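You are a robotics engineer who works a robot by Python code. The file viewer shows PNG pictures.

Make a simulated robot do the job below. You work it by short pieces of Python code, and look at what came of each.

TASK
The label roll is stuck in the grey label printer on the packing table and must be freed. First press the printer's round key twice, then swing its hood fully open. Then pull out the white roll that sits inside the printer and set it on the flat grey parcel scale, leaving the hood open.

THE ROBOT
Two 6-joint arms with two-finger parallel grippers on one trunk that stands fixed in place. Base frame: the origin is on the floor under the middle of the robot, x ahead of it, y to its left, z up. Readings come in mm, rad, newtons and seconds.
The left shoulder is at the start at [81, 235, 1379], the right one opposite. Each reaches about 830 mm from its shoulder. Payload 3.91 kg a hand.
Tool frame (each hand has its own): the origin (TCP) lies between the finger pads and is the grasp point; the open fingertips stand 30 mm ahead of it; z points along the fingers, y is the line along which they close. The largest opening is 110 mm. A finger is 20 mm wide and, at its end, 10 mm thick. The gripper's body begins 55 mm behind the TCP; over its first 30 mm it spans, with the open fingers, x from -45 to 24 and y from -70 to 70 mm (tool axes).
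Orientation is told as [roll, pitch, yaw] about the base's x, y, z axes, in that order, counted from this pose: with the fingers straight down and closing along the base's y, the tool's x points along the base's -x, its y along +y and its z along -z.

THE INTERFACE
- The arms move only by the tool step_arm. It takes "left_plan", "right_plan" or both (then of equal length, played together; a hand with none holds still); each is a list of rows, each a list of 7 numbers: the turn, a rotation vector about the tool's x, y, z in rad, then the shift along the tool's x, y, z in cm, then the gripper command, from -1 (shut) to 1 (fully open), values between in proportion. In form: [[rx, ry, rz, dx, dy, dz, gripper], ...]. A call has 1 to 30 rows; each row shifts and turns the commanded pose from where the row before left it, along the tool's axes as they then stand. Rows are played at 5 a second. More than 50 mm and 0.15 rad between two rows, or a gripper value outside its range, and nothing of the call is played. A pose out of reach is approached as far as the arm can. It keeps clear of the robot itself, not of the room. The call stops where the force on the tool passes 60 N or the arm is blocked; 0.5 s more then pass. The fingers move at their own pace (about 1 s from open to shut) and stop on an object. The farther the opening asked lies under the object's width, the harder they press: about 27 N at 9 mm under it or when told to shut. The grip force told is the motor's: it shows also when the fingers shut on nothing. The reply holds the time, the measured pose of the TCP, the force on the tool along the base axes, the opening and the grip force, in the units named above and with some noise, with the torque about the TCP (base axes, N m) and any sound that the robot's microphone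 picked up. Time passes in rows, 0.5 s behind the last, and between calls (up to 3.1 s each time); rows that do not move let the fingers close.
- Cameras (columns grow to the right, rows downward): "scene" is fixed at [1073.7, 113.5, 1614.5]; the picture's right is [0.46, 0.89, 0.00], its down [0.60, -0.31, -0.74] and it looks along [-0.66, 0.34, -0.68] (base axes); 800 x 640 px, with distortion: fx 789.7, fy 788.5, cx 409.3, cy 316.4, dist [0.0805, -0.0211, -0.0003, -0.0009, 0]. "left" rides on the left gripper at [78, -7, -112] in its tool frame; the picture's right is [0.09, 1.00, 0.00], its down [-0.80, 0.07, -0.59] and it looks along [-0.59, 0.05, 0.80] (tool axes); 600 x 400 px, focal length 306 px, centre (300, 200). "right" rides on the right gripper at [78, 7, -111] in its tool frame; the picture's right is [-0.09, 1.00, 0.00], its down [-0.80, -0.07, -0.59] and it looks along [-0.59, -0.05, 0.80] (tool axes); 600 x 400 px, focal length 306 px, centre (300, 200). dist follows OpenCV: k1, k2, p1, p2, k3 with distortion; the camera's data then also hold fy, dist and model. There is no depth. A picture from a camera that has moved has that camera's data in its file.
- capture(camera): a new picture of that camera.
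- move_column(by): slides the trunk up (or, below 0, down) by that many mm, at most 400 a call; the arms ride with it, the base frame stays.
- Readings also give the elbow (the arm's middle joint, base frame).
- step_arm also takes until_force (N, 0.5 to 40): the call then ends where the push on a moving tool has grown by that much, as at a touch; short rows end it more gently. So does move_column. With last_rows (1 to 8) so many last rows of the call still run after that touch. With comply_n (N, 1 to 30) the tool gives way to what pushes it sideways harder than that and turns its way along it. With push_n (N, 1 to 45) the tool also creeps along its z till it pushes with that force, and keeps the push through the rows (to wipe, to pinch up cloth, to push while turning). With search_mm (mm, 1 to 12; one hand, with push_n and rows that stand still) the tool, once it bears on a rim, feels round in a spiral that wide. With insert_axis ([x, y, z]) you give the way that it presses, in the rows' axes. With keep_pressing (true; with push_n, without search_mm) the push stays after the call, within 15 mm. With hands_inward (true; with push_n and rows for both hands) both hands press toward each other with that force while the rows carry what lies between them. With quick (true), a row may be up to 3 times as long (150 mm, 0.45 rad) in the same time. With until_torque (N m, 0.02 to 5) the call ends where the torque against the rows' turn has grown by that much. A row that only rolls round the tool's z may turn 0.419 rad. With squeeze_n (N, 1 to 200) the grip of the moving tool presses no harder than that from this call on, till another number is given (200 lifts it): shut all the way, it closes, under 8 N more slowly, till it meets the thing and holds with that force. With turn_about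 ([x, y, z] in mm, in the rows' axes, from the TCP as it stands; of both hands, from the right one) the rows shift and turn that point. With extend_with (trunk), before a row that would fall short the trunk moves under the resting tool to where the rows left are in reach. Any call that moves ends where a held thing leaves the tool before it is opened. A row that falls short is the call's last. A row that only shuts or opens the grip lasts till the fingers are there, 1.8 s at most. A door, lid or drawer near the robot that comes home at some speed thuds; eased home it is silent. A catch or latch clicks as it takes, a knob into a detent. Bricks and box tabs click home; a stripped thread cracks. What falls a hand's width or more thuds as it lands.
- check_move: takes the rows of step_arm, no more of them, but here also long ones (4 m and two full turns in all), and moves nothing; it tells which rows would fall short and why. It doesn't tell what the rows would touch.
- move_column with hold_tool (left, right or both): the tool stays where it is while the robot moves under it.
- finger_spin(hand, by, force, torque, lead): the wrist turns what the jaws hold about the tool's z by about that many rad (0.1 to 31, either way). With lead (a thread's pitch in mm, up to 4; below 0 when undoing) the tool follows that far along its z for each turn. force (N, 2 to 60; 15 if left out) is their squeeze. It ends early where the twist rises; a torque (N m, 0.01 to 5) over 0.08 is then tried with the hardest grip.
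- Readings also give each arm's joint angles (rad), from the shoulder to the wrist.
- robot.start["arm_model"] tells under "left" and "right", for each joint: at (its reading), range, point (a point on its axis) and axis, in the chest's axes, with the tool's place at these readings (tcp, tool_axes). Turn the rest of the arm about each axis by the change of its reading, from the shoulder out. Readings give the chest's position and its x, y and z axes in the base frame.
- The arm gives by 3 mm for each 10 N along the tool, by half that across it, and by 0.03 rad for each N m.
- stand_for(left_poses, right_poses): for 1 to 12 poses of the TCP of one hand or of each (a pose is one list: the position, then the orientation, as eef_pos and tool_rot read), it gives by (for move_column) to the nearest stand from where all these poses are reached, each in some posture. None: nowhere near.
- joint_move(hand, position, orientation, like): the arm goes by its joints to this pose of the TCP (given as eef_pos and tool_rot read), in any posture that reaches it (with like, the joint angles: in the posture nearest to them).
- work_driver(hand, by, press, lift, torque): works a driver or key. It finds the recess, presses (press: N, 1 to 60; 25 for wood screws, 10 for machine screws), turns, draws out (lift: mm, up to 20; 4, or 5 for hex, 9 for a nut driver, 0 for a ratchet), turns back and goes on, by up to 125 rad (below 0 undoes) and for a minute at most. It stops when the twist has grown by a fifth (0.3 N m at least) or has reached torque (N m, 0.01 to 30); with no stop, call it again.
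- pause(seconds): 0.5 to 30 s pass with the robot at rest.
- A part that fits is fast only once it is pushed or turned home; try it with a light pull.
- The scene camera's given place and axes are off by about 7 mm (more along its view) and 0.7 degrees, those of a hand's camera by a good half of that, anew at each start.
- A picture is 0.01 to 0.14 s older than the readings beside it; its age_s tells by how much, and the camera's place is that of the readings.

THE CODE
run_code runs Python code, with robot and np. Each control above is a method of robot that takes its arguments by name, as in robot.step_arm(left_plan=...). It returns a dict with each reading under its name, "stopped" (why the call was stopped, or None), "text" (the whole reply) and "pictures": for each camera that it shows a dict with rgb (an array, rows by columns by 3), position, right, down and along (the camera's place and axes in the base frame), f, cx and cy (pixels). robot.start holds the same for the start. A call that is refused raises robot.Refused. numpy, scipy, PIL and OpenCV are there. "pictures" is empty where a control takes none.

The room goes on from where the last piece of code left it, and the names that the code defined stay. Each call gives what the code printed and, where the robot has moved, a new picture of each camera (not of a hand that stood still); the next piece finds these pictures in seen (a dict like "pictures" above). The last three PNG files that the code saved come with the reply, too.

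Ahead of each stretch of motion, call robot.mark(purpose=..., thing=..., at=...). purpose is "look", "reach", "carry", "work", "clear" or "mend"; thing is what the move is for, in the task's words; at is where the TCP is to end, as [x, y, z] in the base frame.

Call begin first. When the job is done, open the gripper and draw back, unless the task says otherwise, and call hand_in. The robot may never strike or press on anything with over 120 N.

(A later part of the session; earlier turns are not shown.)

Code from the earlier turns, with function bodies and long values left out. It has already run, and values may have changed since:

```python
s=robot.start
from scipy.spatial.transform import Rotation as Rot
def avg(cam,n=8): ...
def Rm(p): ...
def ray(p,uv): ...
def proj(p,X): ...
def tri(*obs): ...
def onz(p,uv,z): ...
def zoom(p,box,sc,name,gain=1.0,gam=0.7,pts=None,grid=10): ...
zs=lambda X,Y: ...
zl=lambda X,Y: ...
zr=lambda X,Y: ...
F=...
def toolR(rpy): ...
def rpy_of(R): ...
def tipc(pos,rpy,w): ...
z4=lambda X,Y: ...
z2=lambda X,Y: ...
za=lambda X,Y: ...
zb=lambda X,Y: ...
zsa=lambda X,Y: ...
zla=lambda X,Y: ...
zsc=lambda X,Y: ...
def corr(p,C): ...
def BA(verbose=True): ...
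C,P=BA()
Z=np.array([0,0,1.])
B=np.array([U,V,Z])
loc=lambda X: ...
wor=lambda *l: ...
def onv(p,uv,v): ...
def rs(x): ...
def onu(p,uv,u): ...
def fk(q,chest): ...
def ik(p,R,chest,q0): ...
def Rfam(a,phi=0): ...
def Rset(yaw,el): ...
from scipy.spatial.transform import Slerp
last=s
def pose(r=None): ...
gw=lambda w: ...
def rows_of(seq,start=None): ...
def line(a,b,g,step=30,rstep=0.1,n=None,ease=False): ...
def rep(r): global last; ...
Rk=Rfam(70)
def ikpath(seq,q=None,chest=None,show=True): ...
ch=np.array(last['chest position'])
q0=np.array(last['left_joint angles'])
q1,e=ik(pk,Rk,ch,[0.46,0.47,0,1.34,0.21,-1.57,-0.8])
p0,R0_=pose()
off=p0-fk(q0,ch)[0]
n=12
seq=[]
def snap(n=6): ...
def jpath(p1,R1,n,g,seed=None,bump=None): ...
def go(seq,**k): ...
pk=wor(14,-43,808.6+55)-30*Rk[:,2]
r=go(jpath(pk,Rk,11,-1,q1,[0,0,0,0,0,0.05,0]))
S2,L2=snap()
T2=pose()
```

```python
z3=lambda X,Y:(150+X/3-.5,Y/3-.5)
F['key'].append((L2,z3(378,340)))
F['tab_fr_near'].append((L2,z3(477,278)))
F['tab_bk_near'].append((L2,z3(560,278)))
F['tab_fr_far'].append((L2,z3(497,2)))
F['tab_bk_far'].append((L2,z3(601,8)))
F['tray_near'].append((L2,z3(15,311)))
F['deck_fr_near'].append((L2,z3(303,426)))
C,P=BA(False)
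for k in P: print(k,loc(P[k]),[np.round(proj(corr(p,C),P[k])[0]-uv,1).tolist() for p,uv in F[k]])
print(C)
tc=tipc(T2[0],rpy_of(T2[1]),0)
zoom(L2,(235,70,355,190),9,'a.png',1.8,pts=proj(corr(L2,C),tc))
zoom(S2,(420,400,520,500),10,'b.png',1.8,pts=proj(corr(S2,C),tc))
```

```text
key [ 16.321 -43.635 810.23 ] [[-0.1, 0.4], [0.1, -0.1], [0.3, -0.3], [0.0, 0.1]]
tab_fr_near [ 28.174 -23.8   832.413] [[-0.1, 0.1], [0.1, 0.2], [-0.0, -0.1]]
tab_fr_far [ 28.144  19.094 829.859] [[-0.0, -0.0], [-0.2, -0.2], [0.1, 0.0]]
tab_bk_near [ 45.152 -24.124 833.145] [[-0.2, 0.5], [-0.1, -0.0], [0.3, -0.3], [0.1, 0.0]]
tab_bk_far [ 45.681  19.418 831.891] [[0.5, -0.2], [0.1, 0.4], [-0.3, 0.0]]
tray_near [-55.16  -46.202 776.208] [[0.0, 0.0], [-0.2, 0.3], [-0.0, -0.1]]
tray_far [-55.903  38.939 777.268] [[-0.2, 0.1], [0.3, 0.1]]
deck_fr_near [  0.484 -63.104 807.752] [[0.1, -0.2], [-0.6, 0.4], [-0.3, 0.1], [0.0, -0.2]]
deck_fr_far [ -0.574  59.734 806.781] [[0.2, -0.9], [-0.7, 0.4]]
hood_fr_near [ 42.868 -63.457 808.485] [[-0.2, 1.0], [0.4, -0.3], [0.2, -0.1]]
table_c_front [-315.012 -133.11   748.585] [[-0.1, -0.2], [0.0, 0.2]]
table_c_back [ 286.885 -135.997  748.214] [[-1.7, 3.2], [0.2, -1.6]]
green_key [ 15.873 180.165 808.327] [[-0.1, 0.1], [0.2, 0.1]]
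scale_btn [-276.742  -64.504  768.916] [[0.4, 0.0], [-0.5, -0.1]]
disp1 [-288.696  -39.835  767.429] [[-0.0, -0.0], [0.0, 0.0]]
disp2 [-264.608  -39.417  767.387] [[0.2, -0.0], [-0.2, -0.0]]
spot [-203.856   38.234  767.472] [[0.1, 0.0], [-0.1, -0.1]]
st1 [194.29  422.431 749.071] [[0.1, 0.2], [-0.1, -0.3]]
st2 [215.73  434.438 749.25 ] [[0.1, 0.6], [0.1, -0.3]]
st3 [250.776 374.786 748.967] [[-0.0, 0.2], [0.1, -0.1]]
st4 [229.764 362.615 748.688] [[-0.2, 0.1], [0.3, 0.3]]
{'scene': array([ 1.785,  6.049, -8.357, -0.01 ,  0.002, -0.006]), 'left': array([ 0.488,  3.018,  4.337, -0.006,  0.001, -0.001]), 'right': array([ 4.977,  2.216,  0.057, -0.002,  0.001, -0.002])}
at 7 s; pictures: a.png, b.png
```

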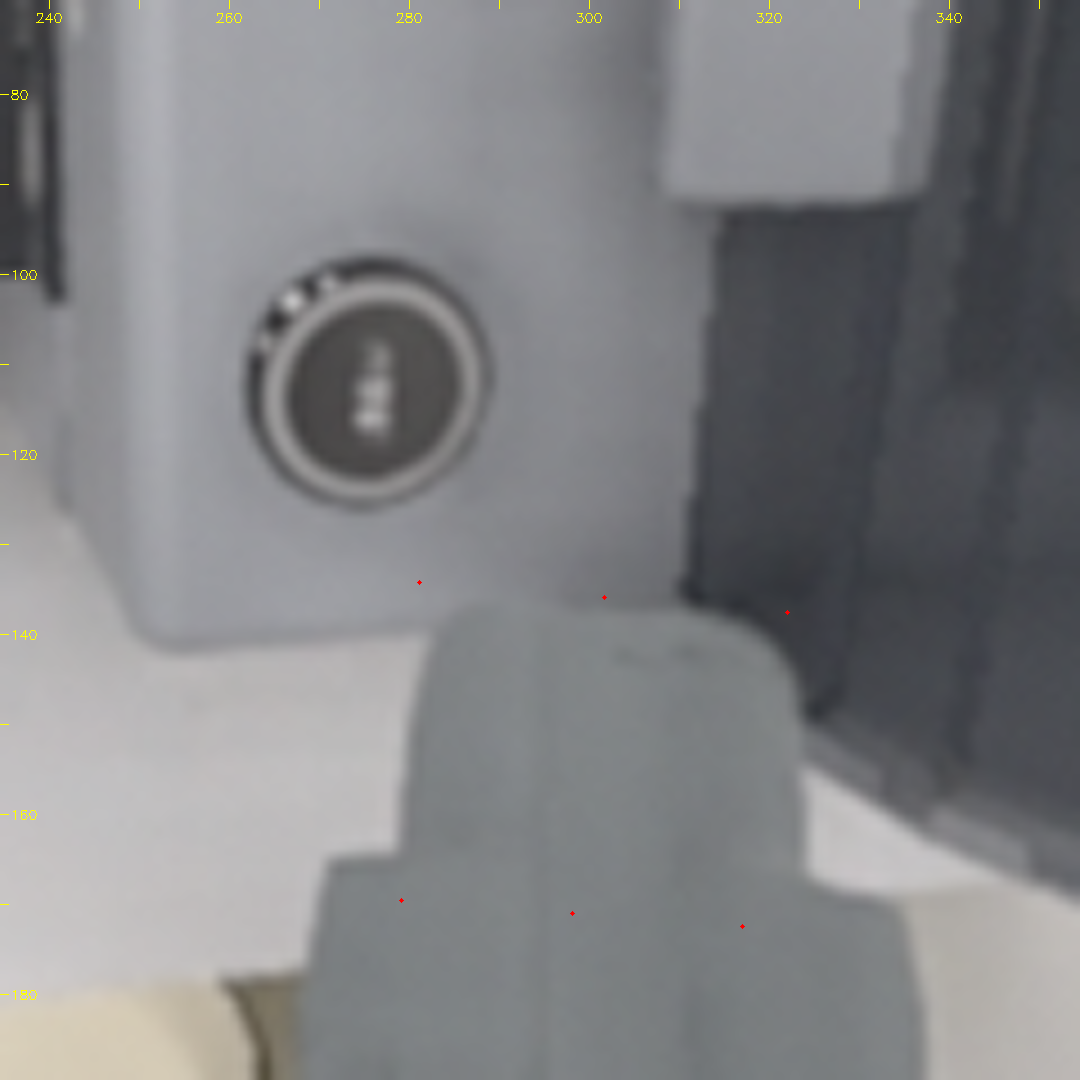

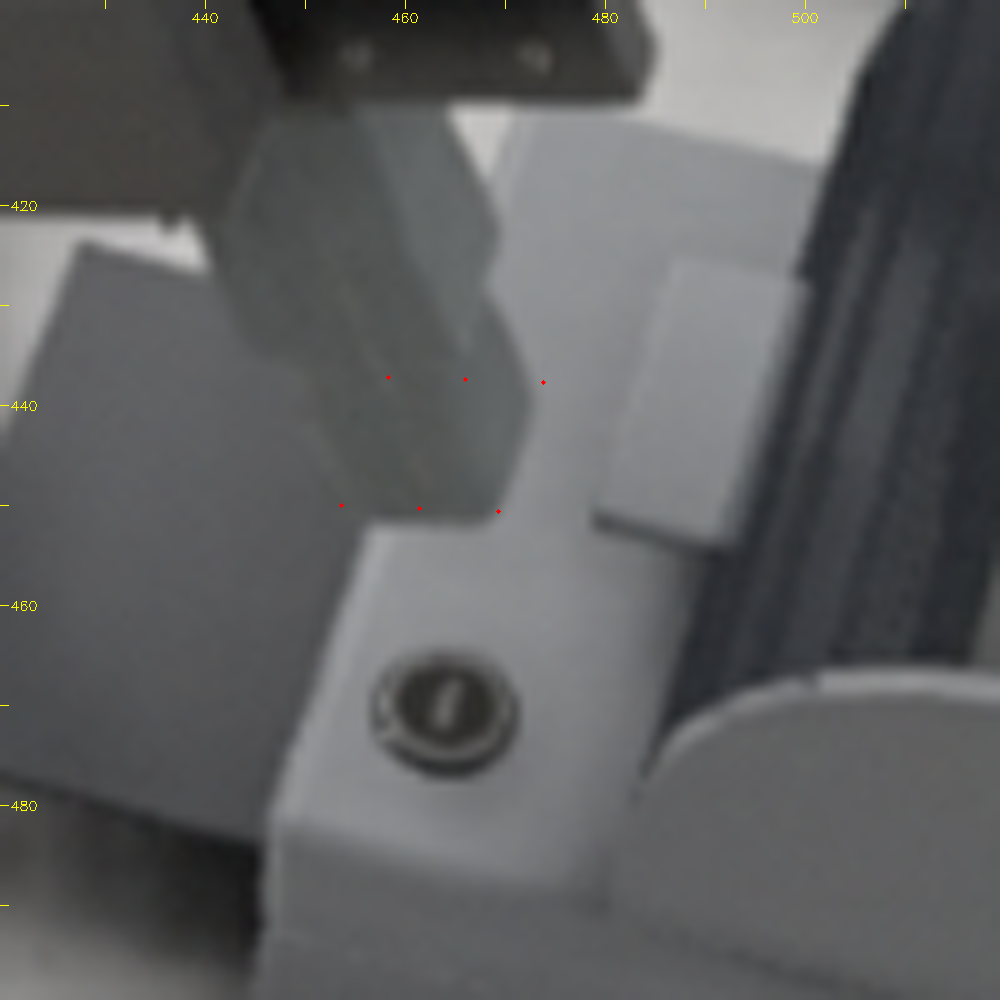

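```python
tipP=lambda u,v,z,R:wor(u,v,z)-30*R[:,2]
robot.mark(purpose='reach',thing="the printer's round key",at=tipP(22,-43.5,819,Rk).tolist())
r=go(line(pose(),(tipP(22,-43.5,819,Rk),Rk),-1,n=4,ease=True))
robot.mark(purpose='work',thing="the printer's round key (first press)",at=tipP(22,-43.5,808,Rk).tolist())
def press(z1=803,f=6,up=11):
    dn=(tipP(22,-43.5,z1,Rk),Rk)
    seq=line(pose(),dn,-1,step=1.3)+line(dn,(dn[0]+up*Z,Rk),-1,n=2)
    return go(seq,until_force=f,last_rows=2)
r=press();print(r['text'])
S3,L3=snap()
zoom(L3,(100,0,550,260),3,'a.png',1.8)
zoom(S3,(390,370,660,570),5,'b.png',1.8)
```

```text
t 8.5 stopped None | tcp [ 10.3 -41.9 846.5] tip [ 20.6 -42.  818.3] z [ 0.345 -0.001 -0.939] x [-0.003  1.    -0.002] F [-0.1 -0.  -0.3] T [-0.01, -0.01, -0.01] w 0.1 19.8 q [0.478, 0.506, 0.0, 1.426, 0.246, -1.655, -0.791] chest [5.6, 2.0, 1208.9]
  > left joints allow a turn about the tool's z of: [2.094, -3.665]
t 11.3 stopped None | tcp [ 11.7 -44.2 852.2] tip [ 22.1 -44.2 824. ] z [ 0.346  0.001 -0.938] x [-0.003  1.     0.   ] F [-0.4 -0.3 -0.1] T [0.0, -0.01, 0.0] w 0.1 20.0 q [0.489, 0.508, 0.0, 1.428, 0.246, -1.667, -0.791] chest [5.6, 1.9, 1208.9]
  > left joints allow a turn about the tool's z of: [2.094, -3.665]
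  > a touch in row 8; it went on from row 13
  > heard: click
time: 11.3
left_eef_pos: [595.2, 435.5, 852.2]
left_tool_rot: [0.353, 0.0, -0.786]
left_contact_force: [-0.1, -0.5, -0.1]
left_torque: [0.0, -0.01, 0.0]
left_gripper_width: 0.1
left_grip_force: 20.0
left_joint angles: [0.489, 0.508, 0.0, 1.428, 0.246, -1.667, -0.791]
left_elbow: [263.9, 393.4, 951.6]
right_eef_pos: [612.2, 91.7, 1037.0]
right_tool_rot: [-0.002, 0.002, 0.0]
right_contact_force: [0.6, -0.3, -0.4]
right_torque: [0.02, -0.02, -0.01]
right_gripper_width: 109.8
right_grip_force: 0.0
right_joint angles: [1.306, -0.333, 0.0, 0.819, 0.073, -2.03, 0.595]
right_elbow: [381.5, -59.3, 1118.0]
left joints allow a turn about the tool's z of: [2.094, -3.665]
a touch in row 8; it went on from row 13
trunk travel left (down, up): [-704.0, 236.0]
chest position: [5.6, 1.9, 1208.9]
chest axes: [[1.0, -0.0001, -0.0047], [0.0001, 1.0, -0.0021], [0.0047, 0.0021, 1.0]]
heard: click
at 11 s; pictures: scene, left, a.png, b.png
```

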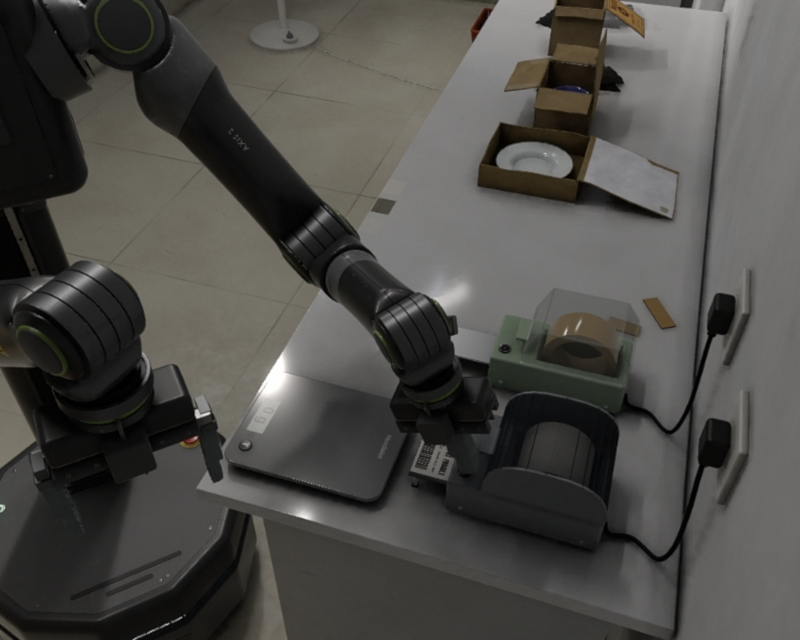

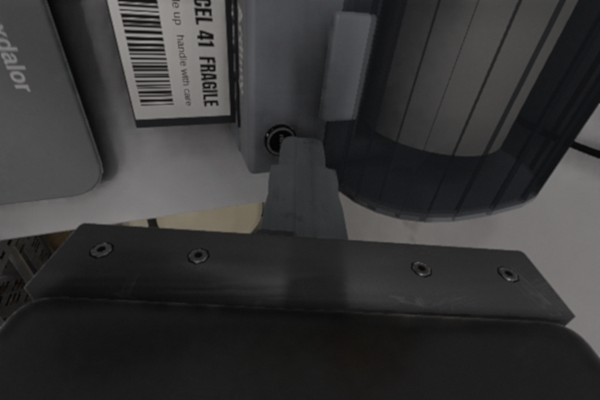

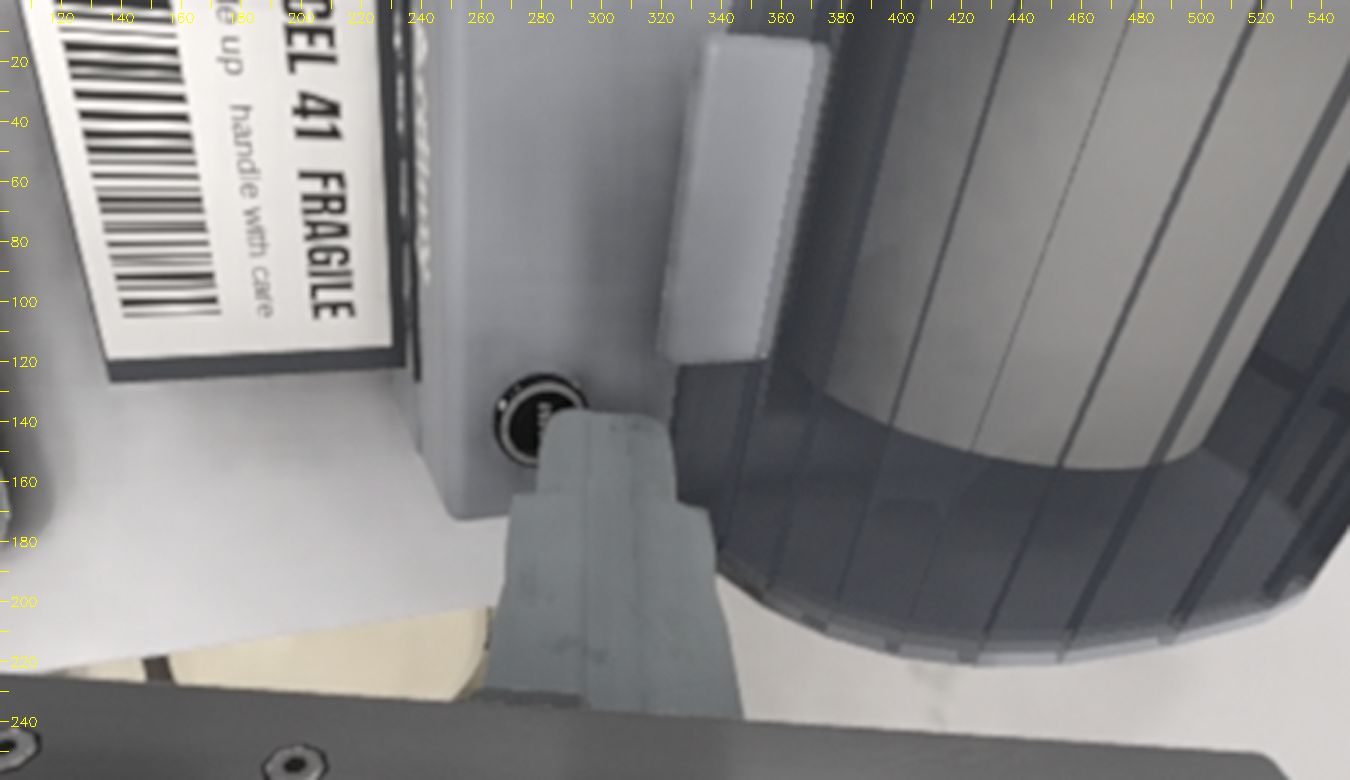

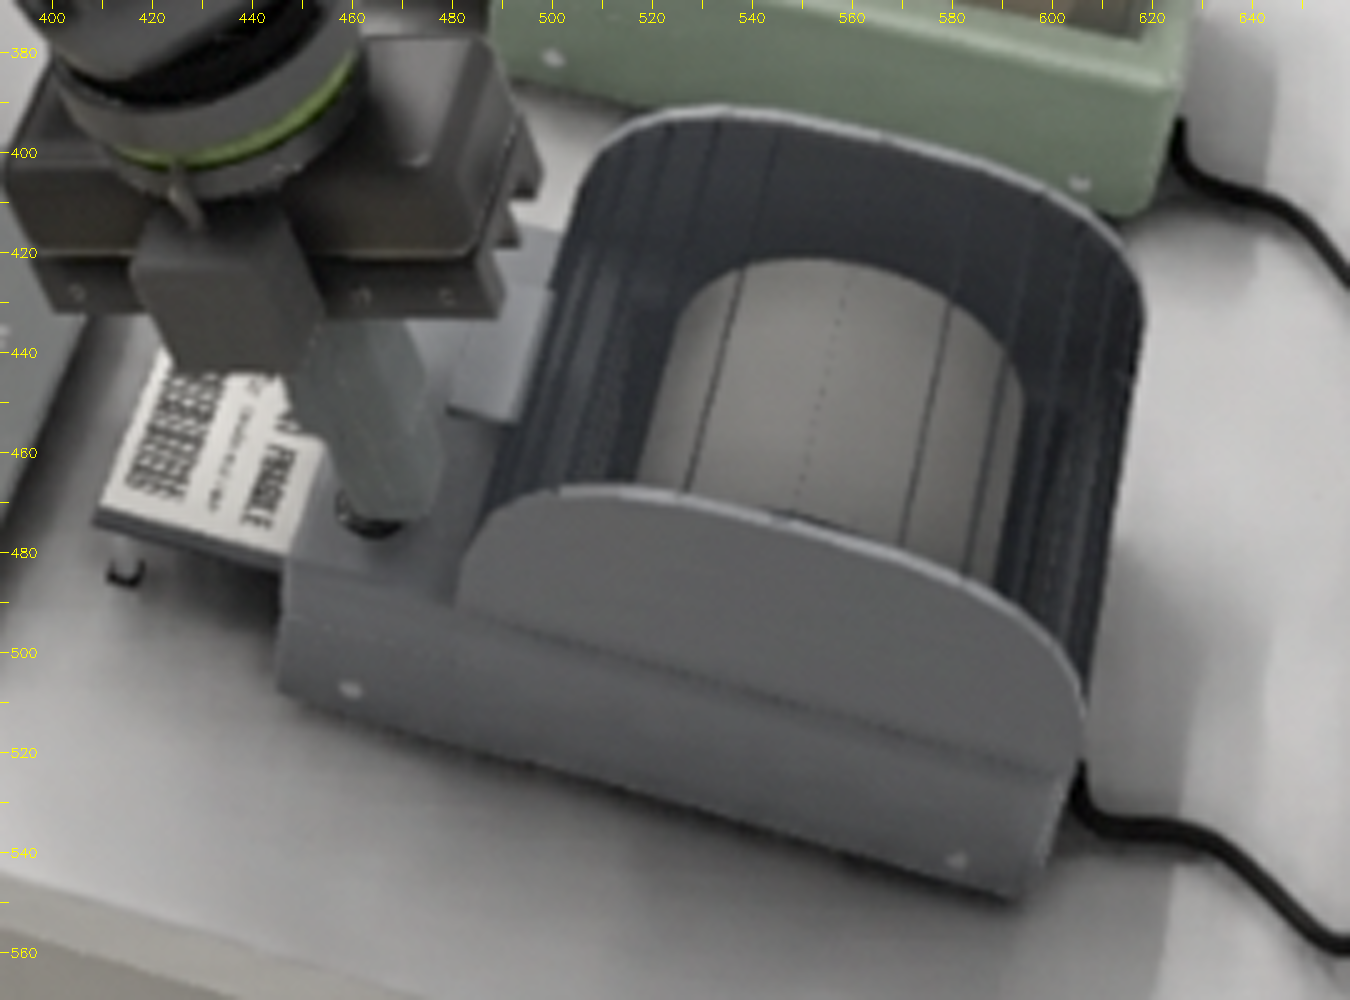

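```python
T3=pose()
robot.mark(purpose='work',thing="the printer's round key (second press)",at=tipP(22,-43.5,811,Rk).tolist())
r=press(z1=805,up=14)
S4,L4=snap();T4=pose()
zoom(L4,(50,0,500,260),3,'a.png',1.8)
zoom(S4,(390,370,660,570),5,'b.png',1.8)
```

```text
t 15.0 stopped None | tcp [ 10.8 -43.1 854.7] tip [ 21.  -43.3 826.5] z [ 0.34  -0.005 -0.94 ] x [ 0.003  1.    -0.004] F [ 0.6  0.8 -0.5] T [0.0, 0.01, 0.0] w 0.1 20.6 q [0.487, 0.513, 0.0, 1.436, 0.26, -1.676, -0.794] chest [5.6, 1.9, 1208.9]
  > left joints allow a turn about the tool's z of: [2.094, -3.665]
  > a touch in row 12; it went on from row 16
  > heard: click
at 15 s; pictures: scene, a.png, b.png
```

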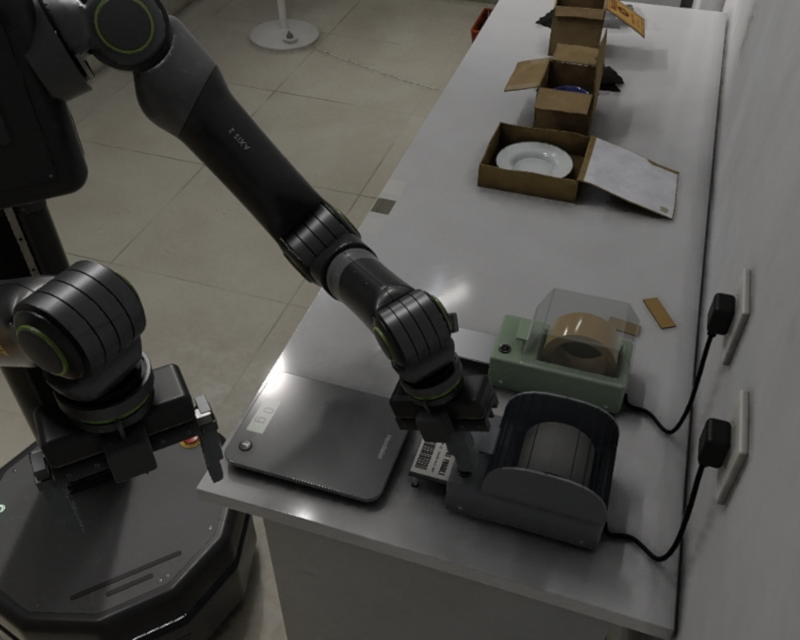

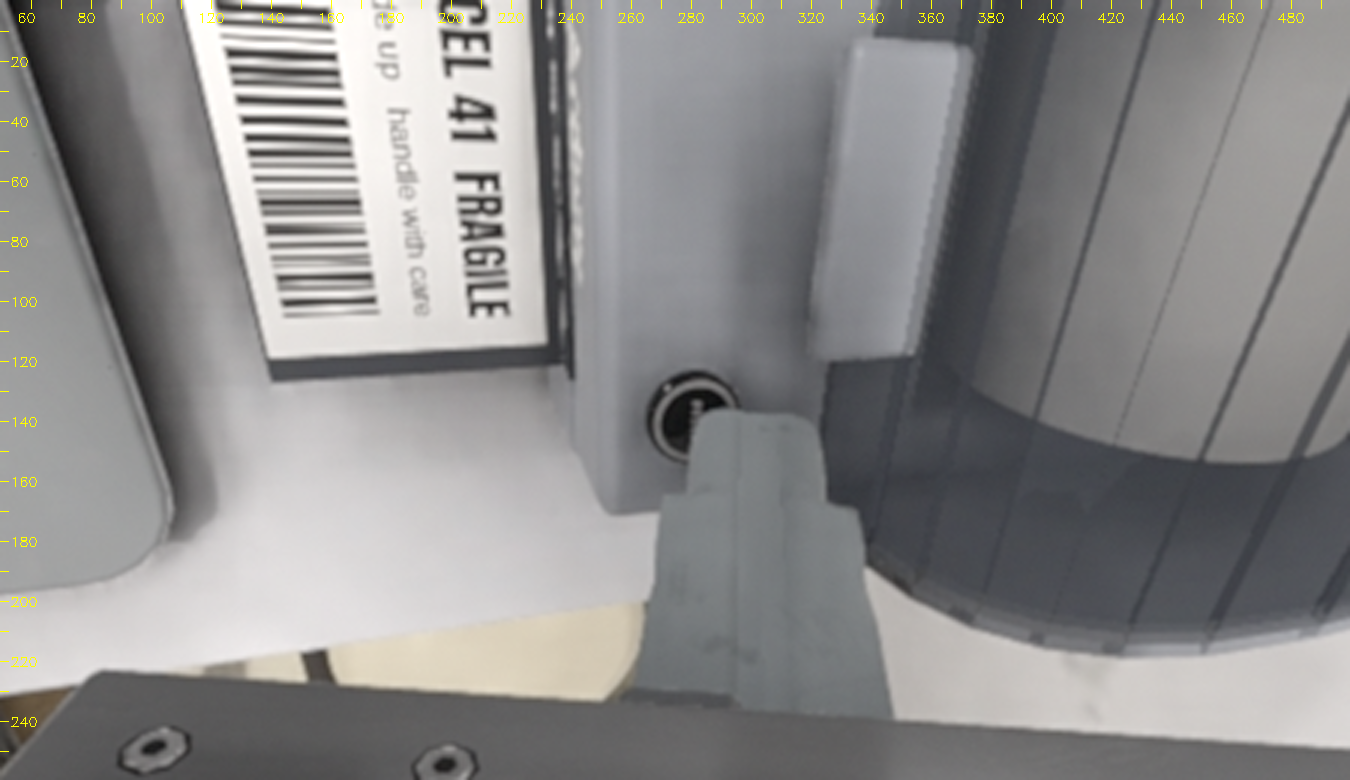

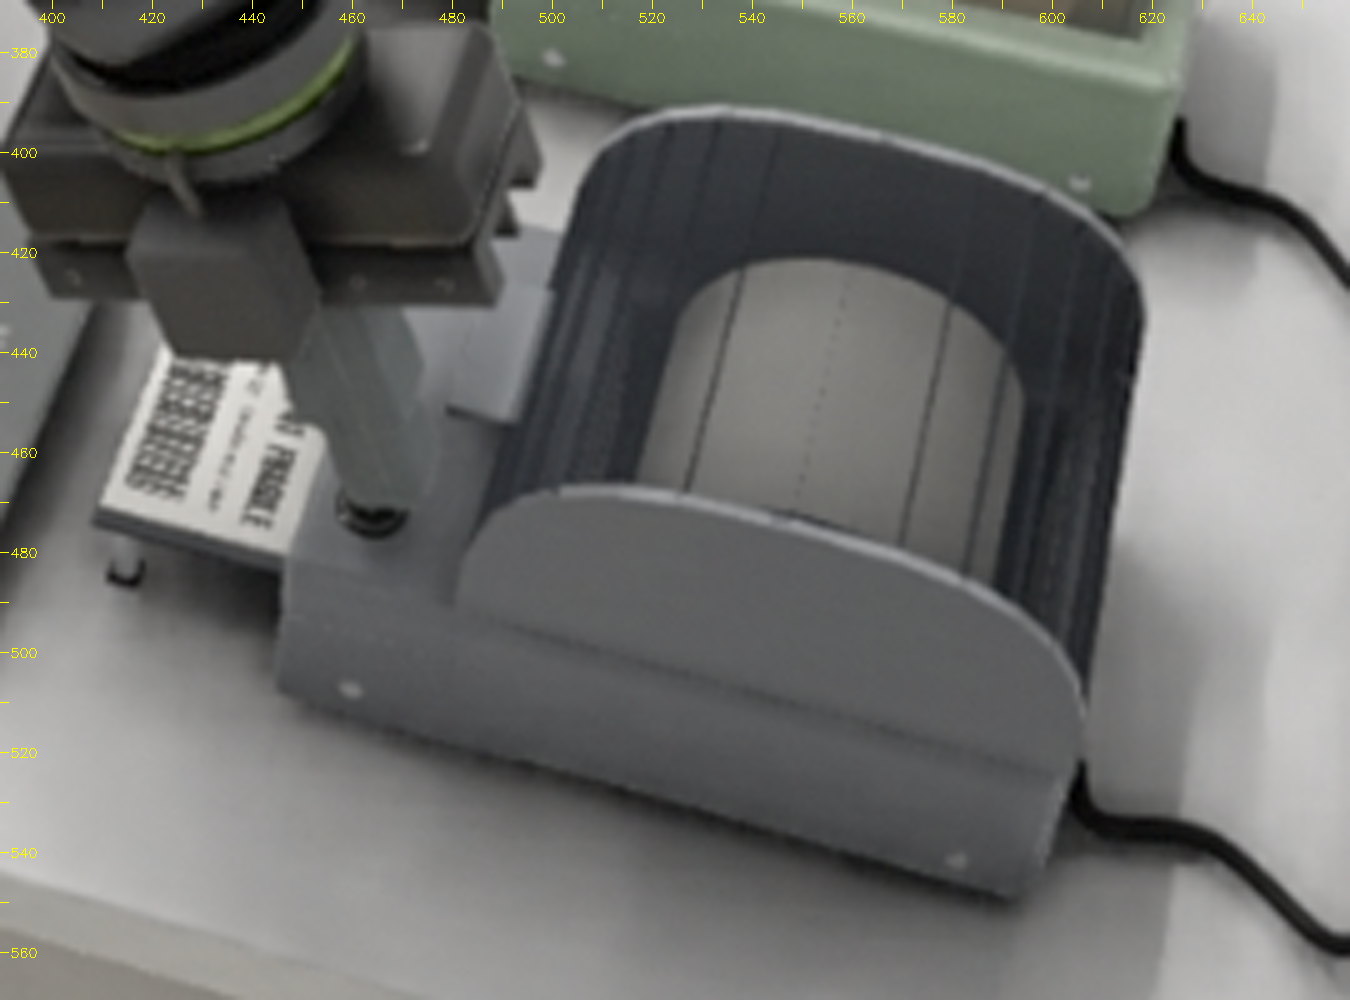

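```python
Rt=Rfam(15);G=gw(12.5)
p0,R0_=pose();t0=loc(p0+30*R0_[:,2])
t1=np.array([16,0,835.]);tm=np.array([2,-30,838.])
sl=Slerp([0,1],Rot.from_matrix([R0_,Rt]));seq=[];n=12
for t in np.arange(1,n+1)/n:
    t=0.5*t+0.5*(3*t*t-2*t**3);R=sl(t).as_matrix()
    seq.append((tipP(*((1-t)**2*t0+2*t*(1-t)*tm+t*t*t1),R),R,G))
ikpath(seq)
robot.mark(purpose='reach',thing="the printer's hood (its tab)",at=seq[-1][0].tolist())
r=go(seq)
S5,L5=snap();T5=pose()
tc=tipc(T5[0],rpy_of(T5[1]),r['left_gripper_width'])
zoom(L5,(200,50,420,250),5,'a.png',1.8,pts=proj(corr(L5,C),list(tc)+[P[k] for k in P]))
zoom(S5,(420,390,540,490),10,'b.png',1.8,pts=proj(corr(S5,C),tc))
```

```text
[  8. -42. 855.] [ 0.47  0.5   0.    1.45  0.22 -1.64 -0.79] 0.0 elbow [-259.  160.  948.]
[  3. -40. 856.] [ 0.43  0.49  0.    1.51  0.15 -1.61 -0.78] 0.0 elbow [-269.  165.  940.]
[ -1. -37. 856.] [ 0.39  0.46  0.    1.57  0.08 -1.58 -0.77] 0.0 elbow [-282.  171.  930.]
[ -5. -34. 856.] [ 0.34  0.44  0.    1.62 -0.02 -1.52 -0.76] 0.0 elbow [-297.  177.  919.]
[ -9. -30. 856.] [ 0.29  0.41  0.    1.67 -0.12 -1.46 -0.75] 0.0 elbow [-314.  182.  909.]
[-12. -26. 855.] [ 0.25  0.38  0.    1.7  -0.23 -1.37 -0.73] 0.0 elbow [-332.  187.  899.]
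[-14. -21. 853.] [ 0.2   0.34  0.    1.72 -0.34 -1.28 -0.7 ] 0.0 elbow [-349.  192.  891.]
[-15. -16. 851.] [ 0.16  0.32  0.    1.72 -0.45 -1.18 -0.66] 0.0 elbow [-365.  196.  884.]
[-15. -11. 849.] [ 0.13  0.3   0.    1.7  -0.56 -1.09 -0.6 ] 0.0 elbow [-378.  200.  880.]
[-15.  -7. 847.] [ 0.1   0.28  0.    1.68 -0.67 -1.01 -0.53] 0.0 elbow [-388.  203.  877.]
[-14.  -3. 844.] [ 0.08  0.27  0.    1.66 -0.77 -0.94 -0.46] 0.0 elbow [-395.  206.  875.]
[-13.   0. 843.] [ 0.07  0.27  0.    1.63 -0.85 -0.9  -0.39] 0.0 elbow [-399.  208.  874.]
t 17.7 stopped None | tcp [-13.1  -1.2 845.2] tip [ 15.9  -1.2 837.5] z [ 0.966 -0.001 -0.257] x [0.001 1.    0.001] F [ 0.4 -0.9  0.6] T [0.01, 0.02, -0.01] w 13.0 0.0 q [0.065, 0.26, 0.0, 1.656, -0.853, -0.906, -0.407] chest [5.7, 1.7, 1209.4]
  > left joints allow a turn about the tool's z of: [2.618, -3.316]
at 18 s; pictures: scene, left, a.png, b.png
```

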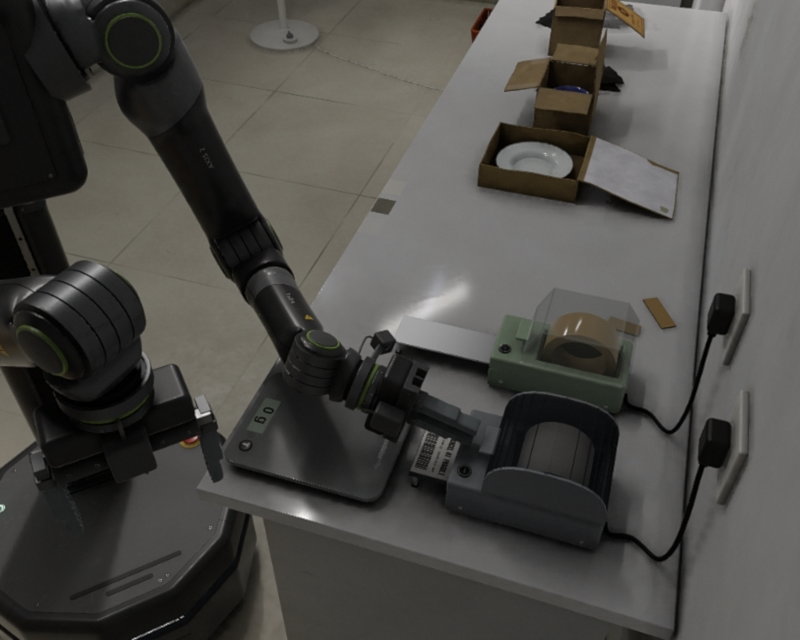

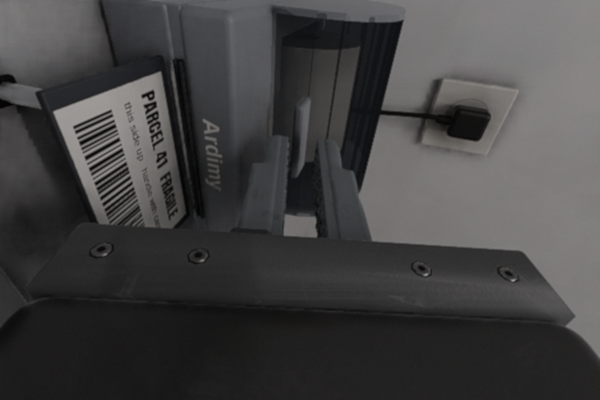

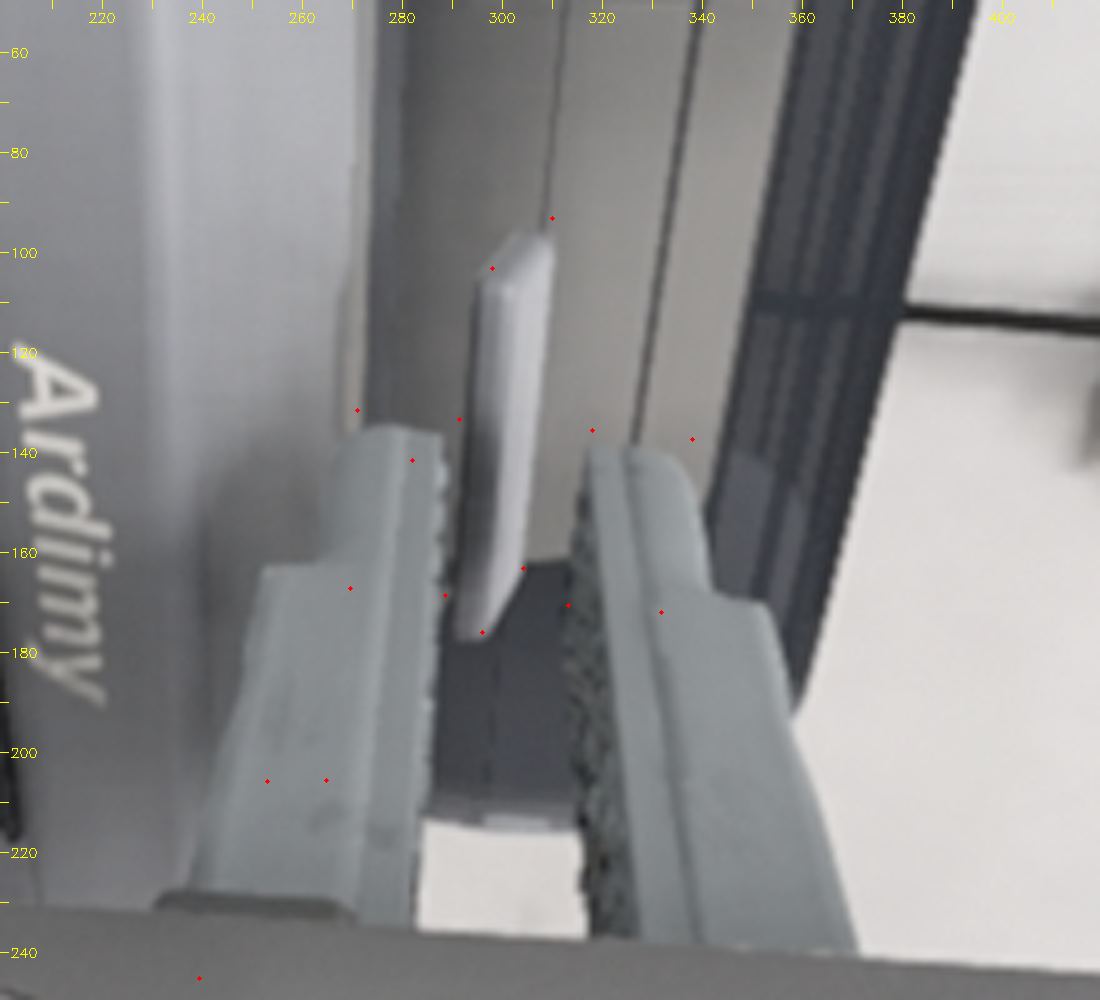

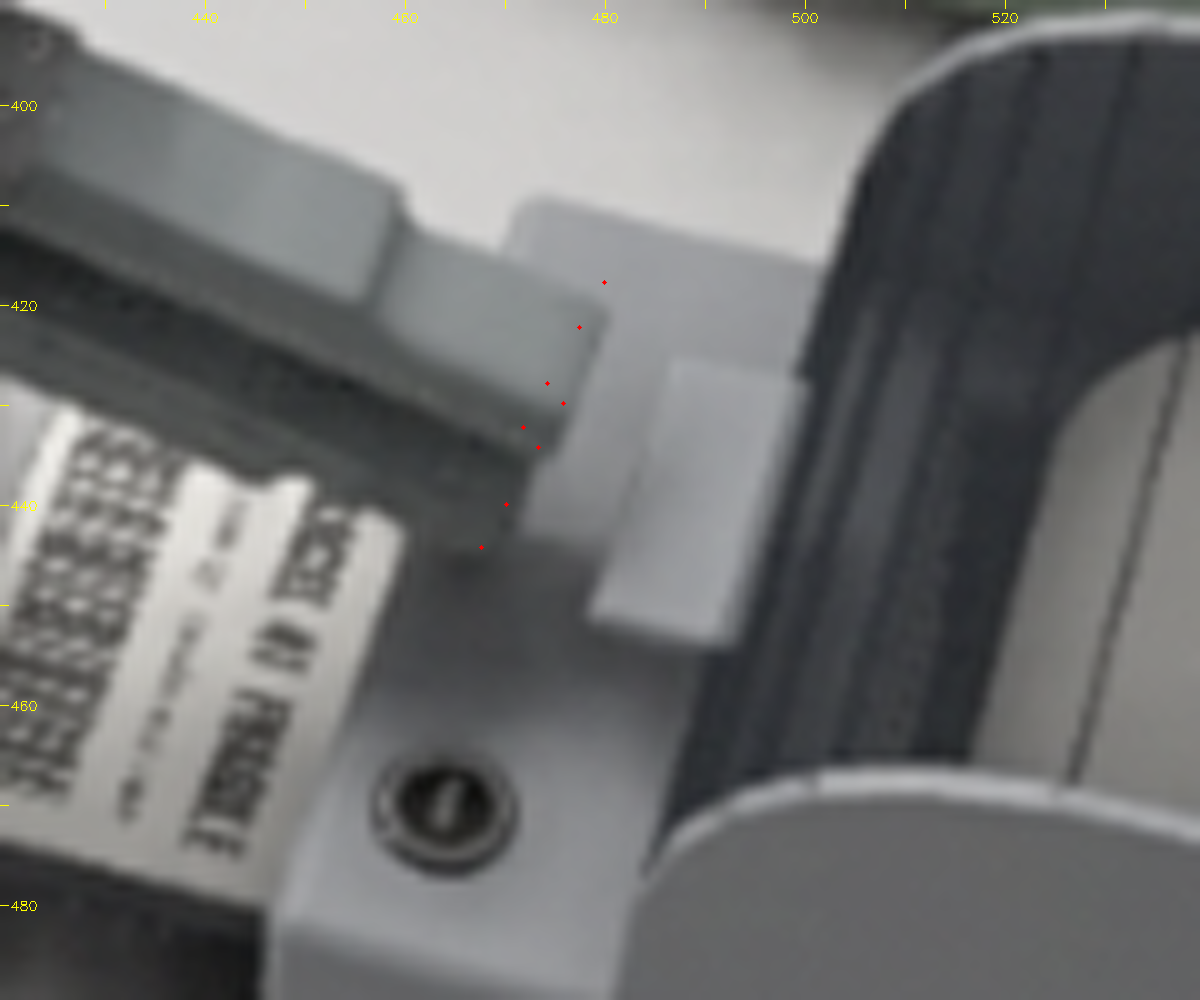

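```python
print('plug',loc(tri((corr(L5,C),(468,123)),(corr(S5,C),(709,441)))[0]))
H=np.array([188.,807.5])
def hood(th,l):  # l=(u,z) from hinge with the hood shut
    c,s_=np.cos(np.radians(th)),np.sin(np.radians(th));return H+np.array([l[0]*c+l[1]*s_,-l[0]*s_+l[1]*c])
def arcpose(th,a,l,v=0):
    R=Rfam(a);q=hood(th,l);return (tipP(q[0],v,q[1],R),R,G)
robot.mark(purpose='reach',thing="the printer's hood (its tab)",at=tipP(38,0,830.5,Rt).tolist())
r=go(line(pose(),(tipP(38,0,830.5,Rt),Rt),G,n=6),until_force=4)
if not r['stopped']:
    seq=[arcpose(th,15+0.25*th,(-150,23+min(4,th))) for th in np.arange(1.5,15.1,1.5)]
    robot.mark(purpose='work',thing="the printer's hood",at=seq[-1][0].tolist())
    r=go(seq,until_force=14)
S6,L6=snap();T6=pose()
zoom(L6,(200,50,420,250),5,'a.png',1.8)
zoom(S6,(390,350,660,570),5,'b.png',1.8)
```

```text
plug [262.177 -51.433 979.844]
t 19.3 stopped None | tcp [ 11.1   1.  837.5] tip [ 40.    1.  829.8] z [ 0.966 -0.001 -0.257] x [0.001 1.    0.001] F [ 0.4 -1.  -0.3] T [-0.02, 0.01, -0.01] w 13.0 0.0 q [0.105, 0.302, 0.0, 1.569, -0.84, -0.874, -0.361] chest [5.9, 1.9, 1209.4]
  > left joints allow a turn about the tool's z of: [2.618, -3.316]
t 21.9 stopped None | tcp [ 19.9  -0.9 880.2] tip [ 48.3  -0.7 870.5] z [ 0.946  0.006 -0.324] x [-0.006  1.     0.002] F [-1.3 -0.6  0.1] T [0.02, -0.03, 0.01] w 13.1 0.1 q [0.154, 0.368, 0.0, 1.688, -0.621, -1.037, -0.539] chest [5.9, 1.8, 1209.4]
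  > left joints allow a turn about the tool's z of: [2.443, -3.491]
at 22 s; pictures: scene, left, a.png, b.png
```

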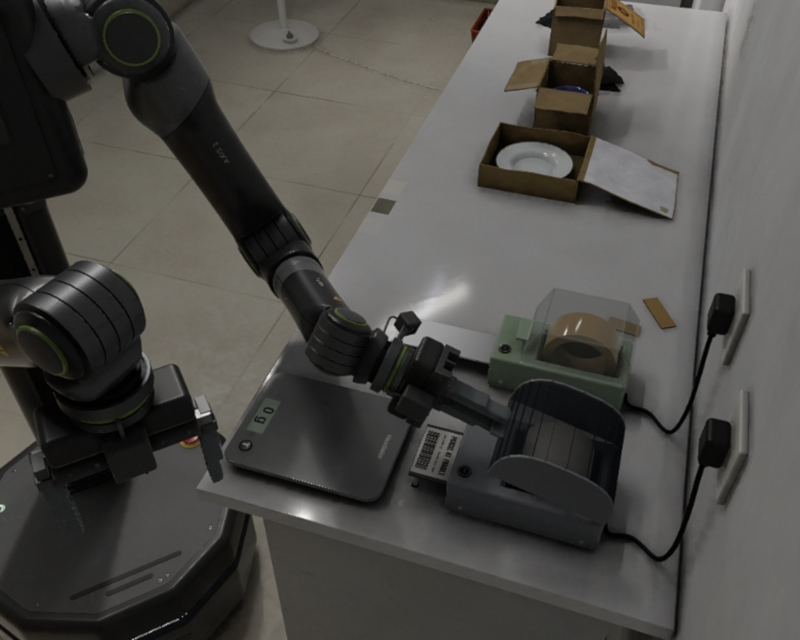

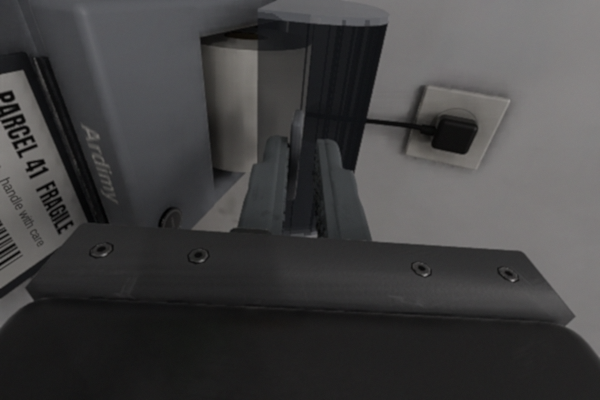

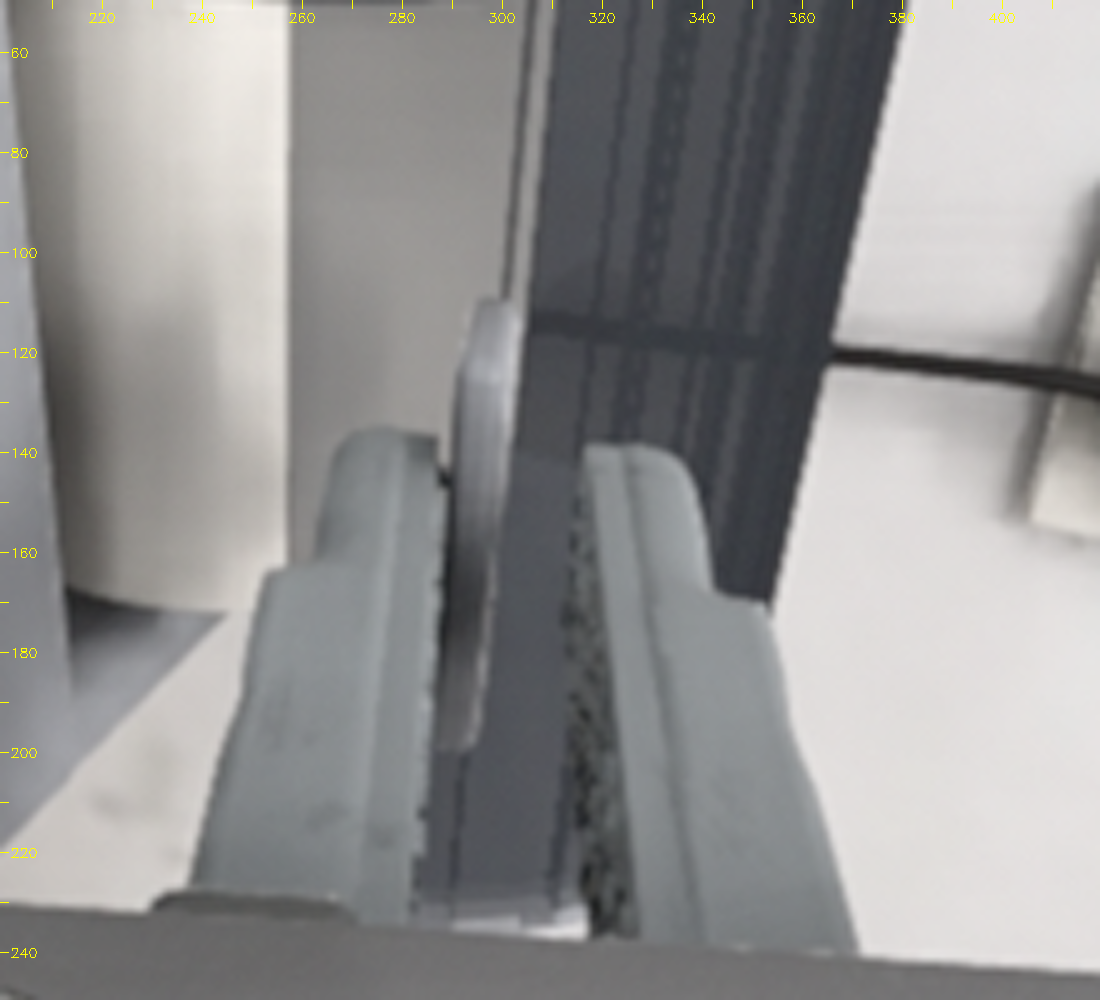

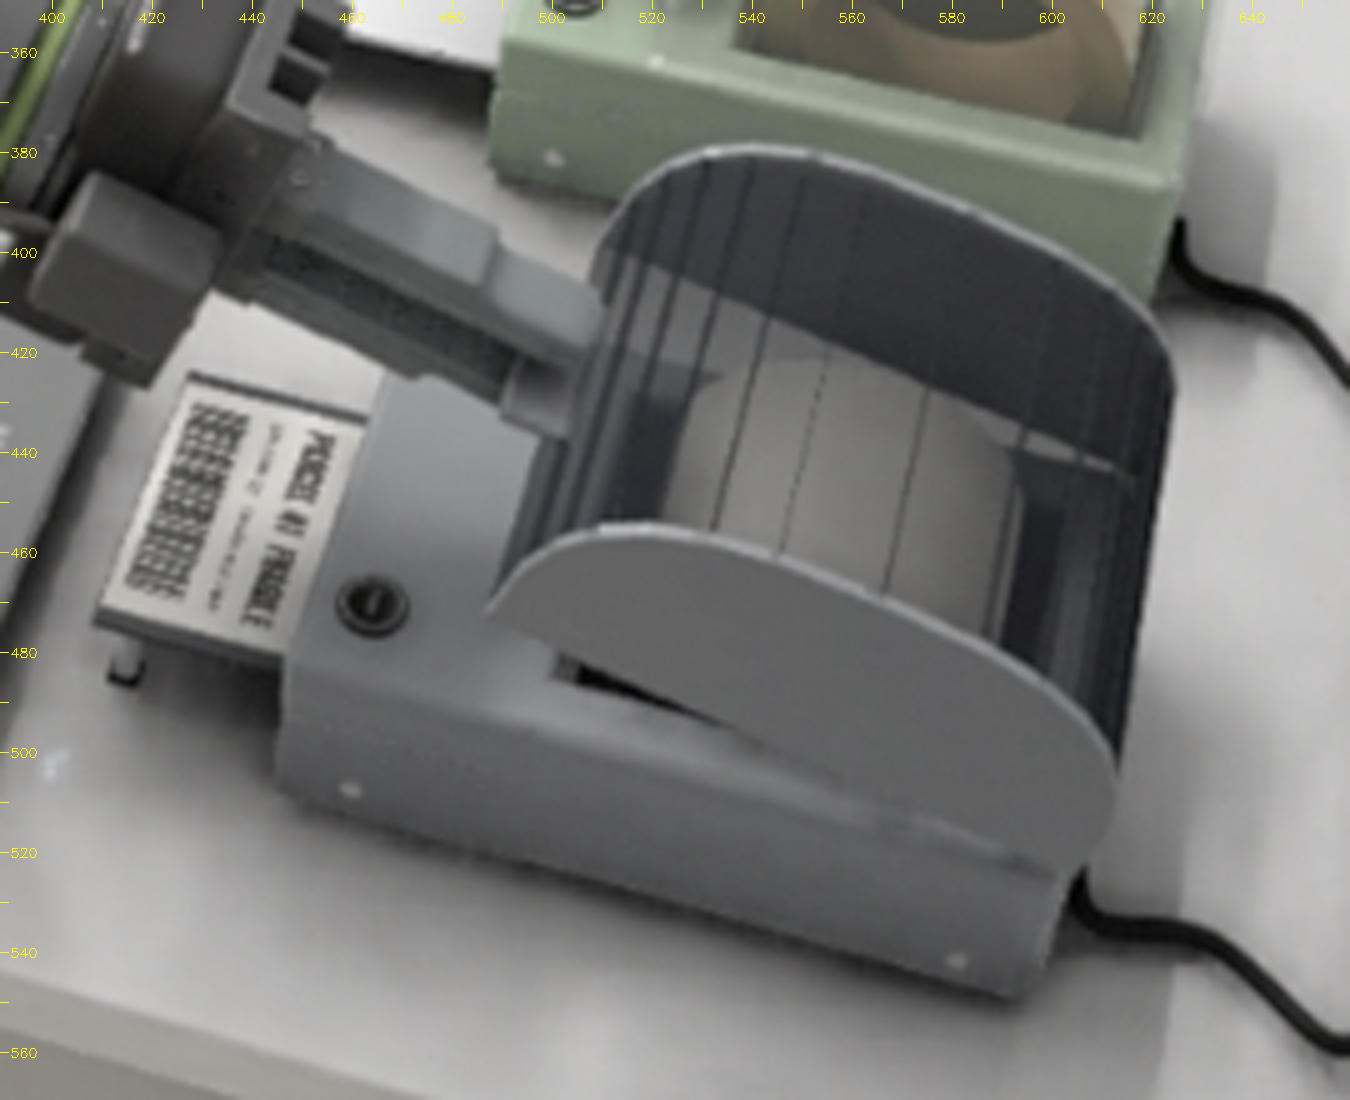

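```python
Sc=corr(S6,C)
for q in [zs(458,603),(390+486/5-.5,350+612/5-.5)]:
    x=onv(Sc,q,-63.5);d=x[[0,2]]-H;print(x,np.linalg.norm(d),np.degrees(np.arctan2(d[1],-d[0])))
ch=np.array(last['chest position'])
for th in(60,70,80,90,100,105,110):
    out=[]
    for a in(45,50,55,60,65,70):
        p,R,g=arcpose(th,a,(-152,27),3);q,e=ik(p,R,ch,[0.8,0.7,0,1.0,0.2,-1.3,-1.0]);out.append((a,round(q[3],2),round(e,1)))
    print(th,hood(th,(-152,27)).round(),[tuple(map(float,o)) for o in out])
```

```text
[ 42.98  -63.5   809.527] 145.0338674267148 0.8009056731763416
[ 47.093 -63.5   848.039] 146.62280273095914 16.050525115768494
60 [135. 953.] [(45.0, 1.44, 0.0), (50.0, 1.39, 0.0), (55.0, 1.32, 0.0), (60.0, 1.25, 0.0), (65.0, 1.16, 0.0), (70.0, 1.05, 0.0)]
70 [161. 960.] [(45.0, 1.32, 0.0), (50.0, 1.26, 0.0), (55.0, 1.19, 0.0), (60.0, 1.1, 0.0), (65.0, 0.99, 0.0), (70.0, 0.87, 0.0)]
80 [188. 962.] [(45.0, 1.18, 0.0), (50.0, 1.11, 0.0), (55.0, 1.02, 0.0), (60.0, 0.92, 0.0), (65.0, 0.78, 0.0), (70.0, 0.61, 0.0)]
90 [215. 960.] [(45.0, 1.01, 0.0), (50.0, 0.93, 0.0), (55.0, 0.82, 0.0), (60.0, 0.68, 0.0), (65.0, 0.46, 0.0), (70.0, 0.12, 5.4)]
100 [241. 953.] [(45.0, 0.8, 0.0), (50.0, 0.69, 0.0), (55.0, 0.52, 0.0), (60.0, 0.12, 0.9), (65.0, 0.12, 12.9), (70.0, 0.12, 25.2)]
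105 [253. 947.] [(45.0, 0.67, 0.0), (50.0, 0.53, 0.0), (55.0, 0.19, 0.0), (60.0, 0.12, 11.0), (65.0, 0.12, 22.8), (70.0, 0.12, 34.9)]
110 [265. 941.] [(45.0, 0.5, 0.0), (50.0, 0.21, 0.0), (55.0, 0.12, 9.9), (60.0, 0.12, 20.9), (65.0, 0.12, 32.5), (70.0, 0.12, 44.6)]
at 22 s; pictures: none, as the robot has not moved
```

```python
aof=lambda th:np.interp(th,[15,60,80,100,110],[18.75,50,54,50,43])
seq=[arcpose(th,aof(th),(-150-2*(th-15)/45,27),2*(th-15)/45) for th in np.linspace(15,60,14)[1:]]
robot.mark(purpose='work',thing="the printer's hood",at=seq[-1][0].tolist())
r=go(seq)
S7,L7=snap();T7=pose()
zoom(L7,(200,50,420,250),5,'a.png',1.8)
zoom(S7,(440,330,740,560),4,'b.png',1.8)
zoom(L7,(0,0,330,260),4,'c.png',1.8)
```

```text
t 25.0 stopped None | tcp [116.9   3.4 976.9] tip [136.1   3.2 953.9] z [ 0.64  -0.007 -0.768] x [ 0.003  1.    -0.006] F [-1.8 -1.7  1.5] T [-0.05, 0.03, -0.01] w 13.0 0.1 q [0.586, 0.738, 0.0, 1.415, 0.239, -1.508, -0.848] chest [5.0, 2.5, 1208.9]
  > left joints allow a turn about the tool's z of: [2.094, -3.84]
at 25 s; pictures: scene, left, a.png, b.png, c.png
```

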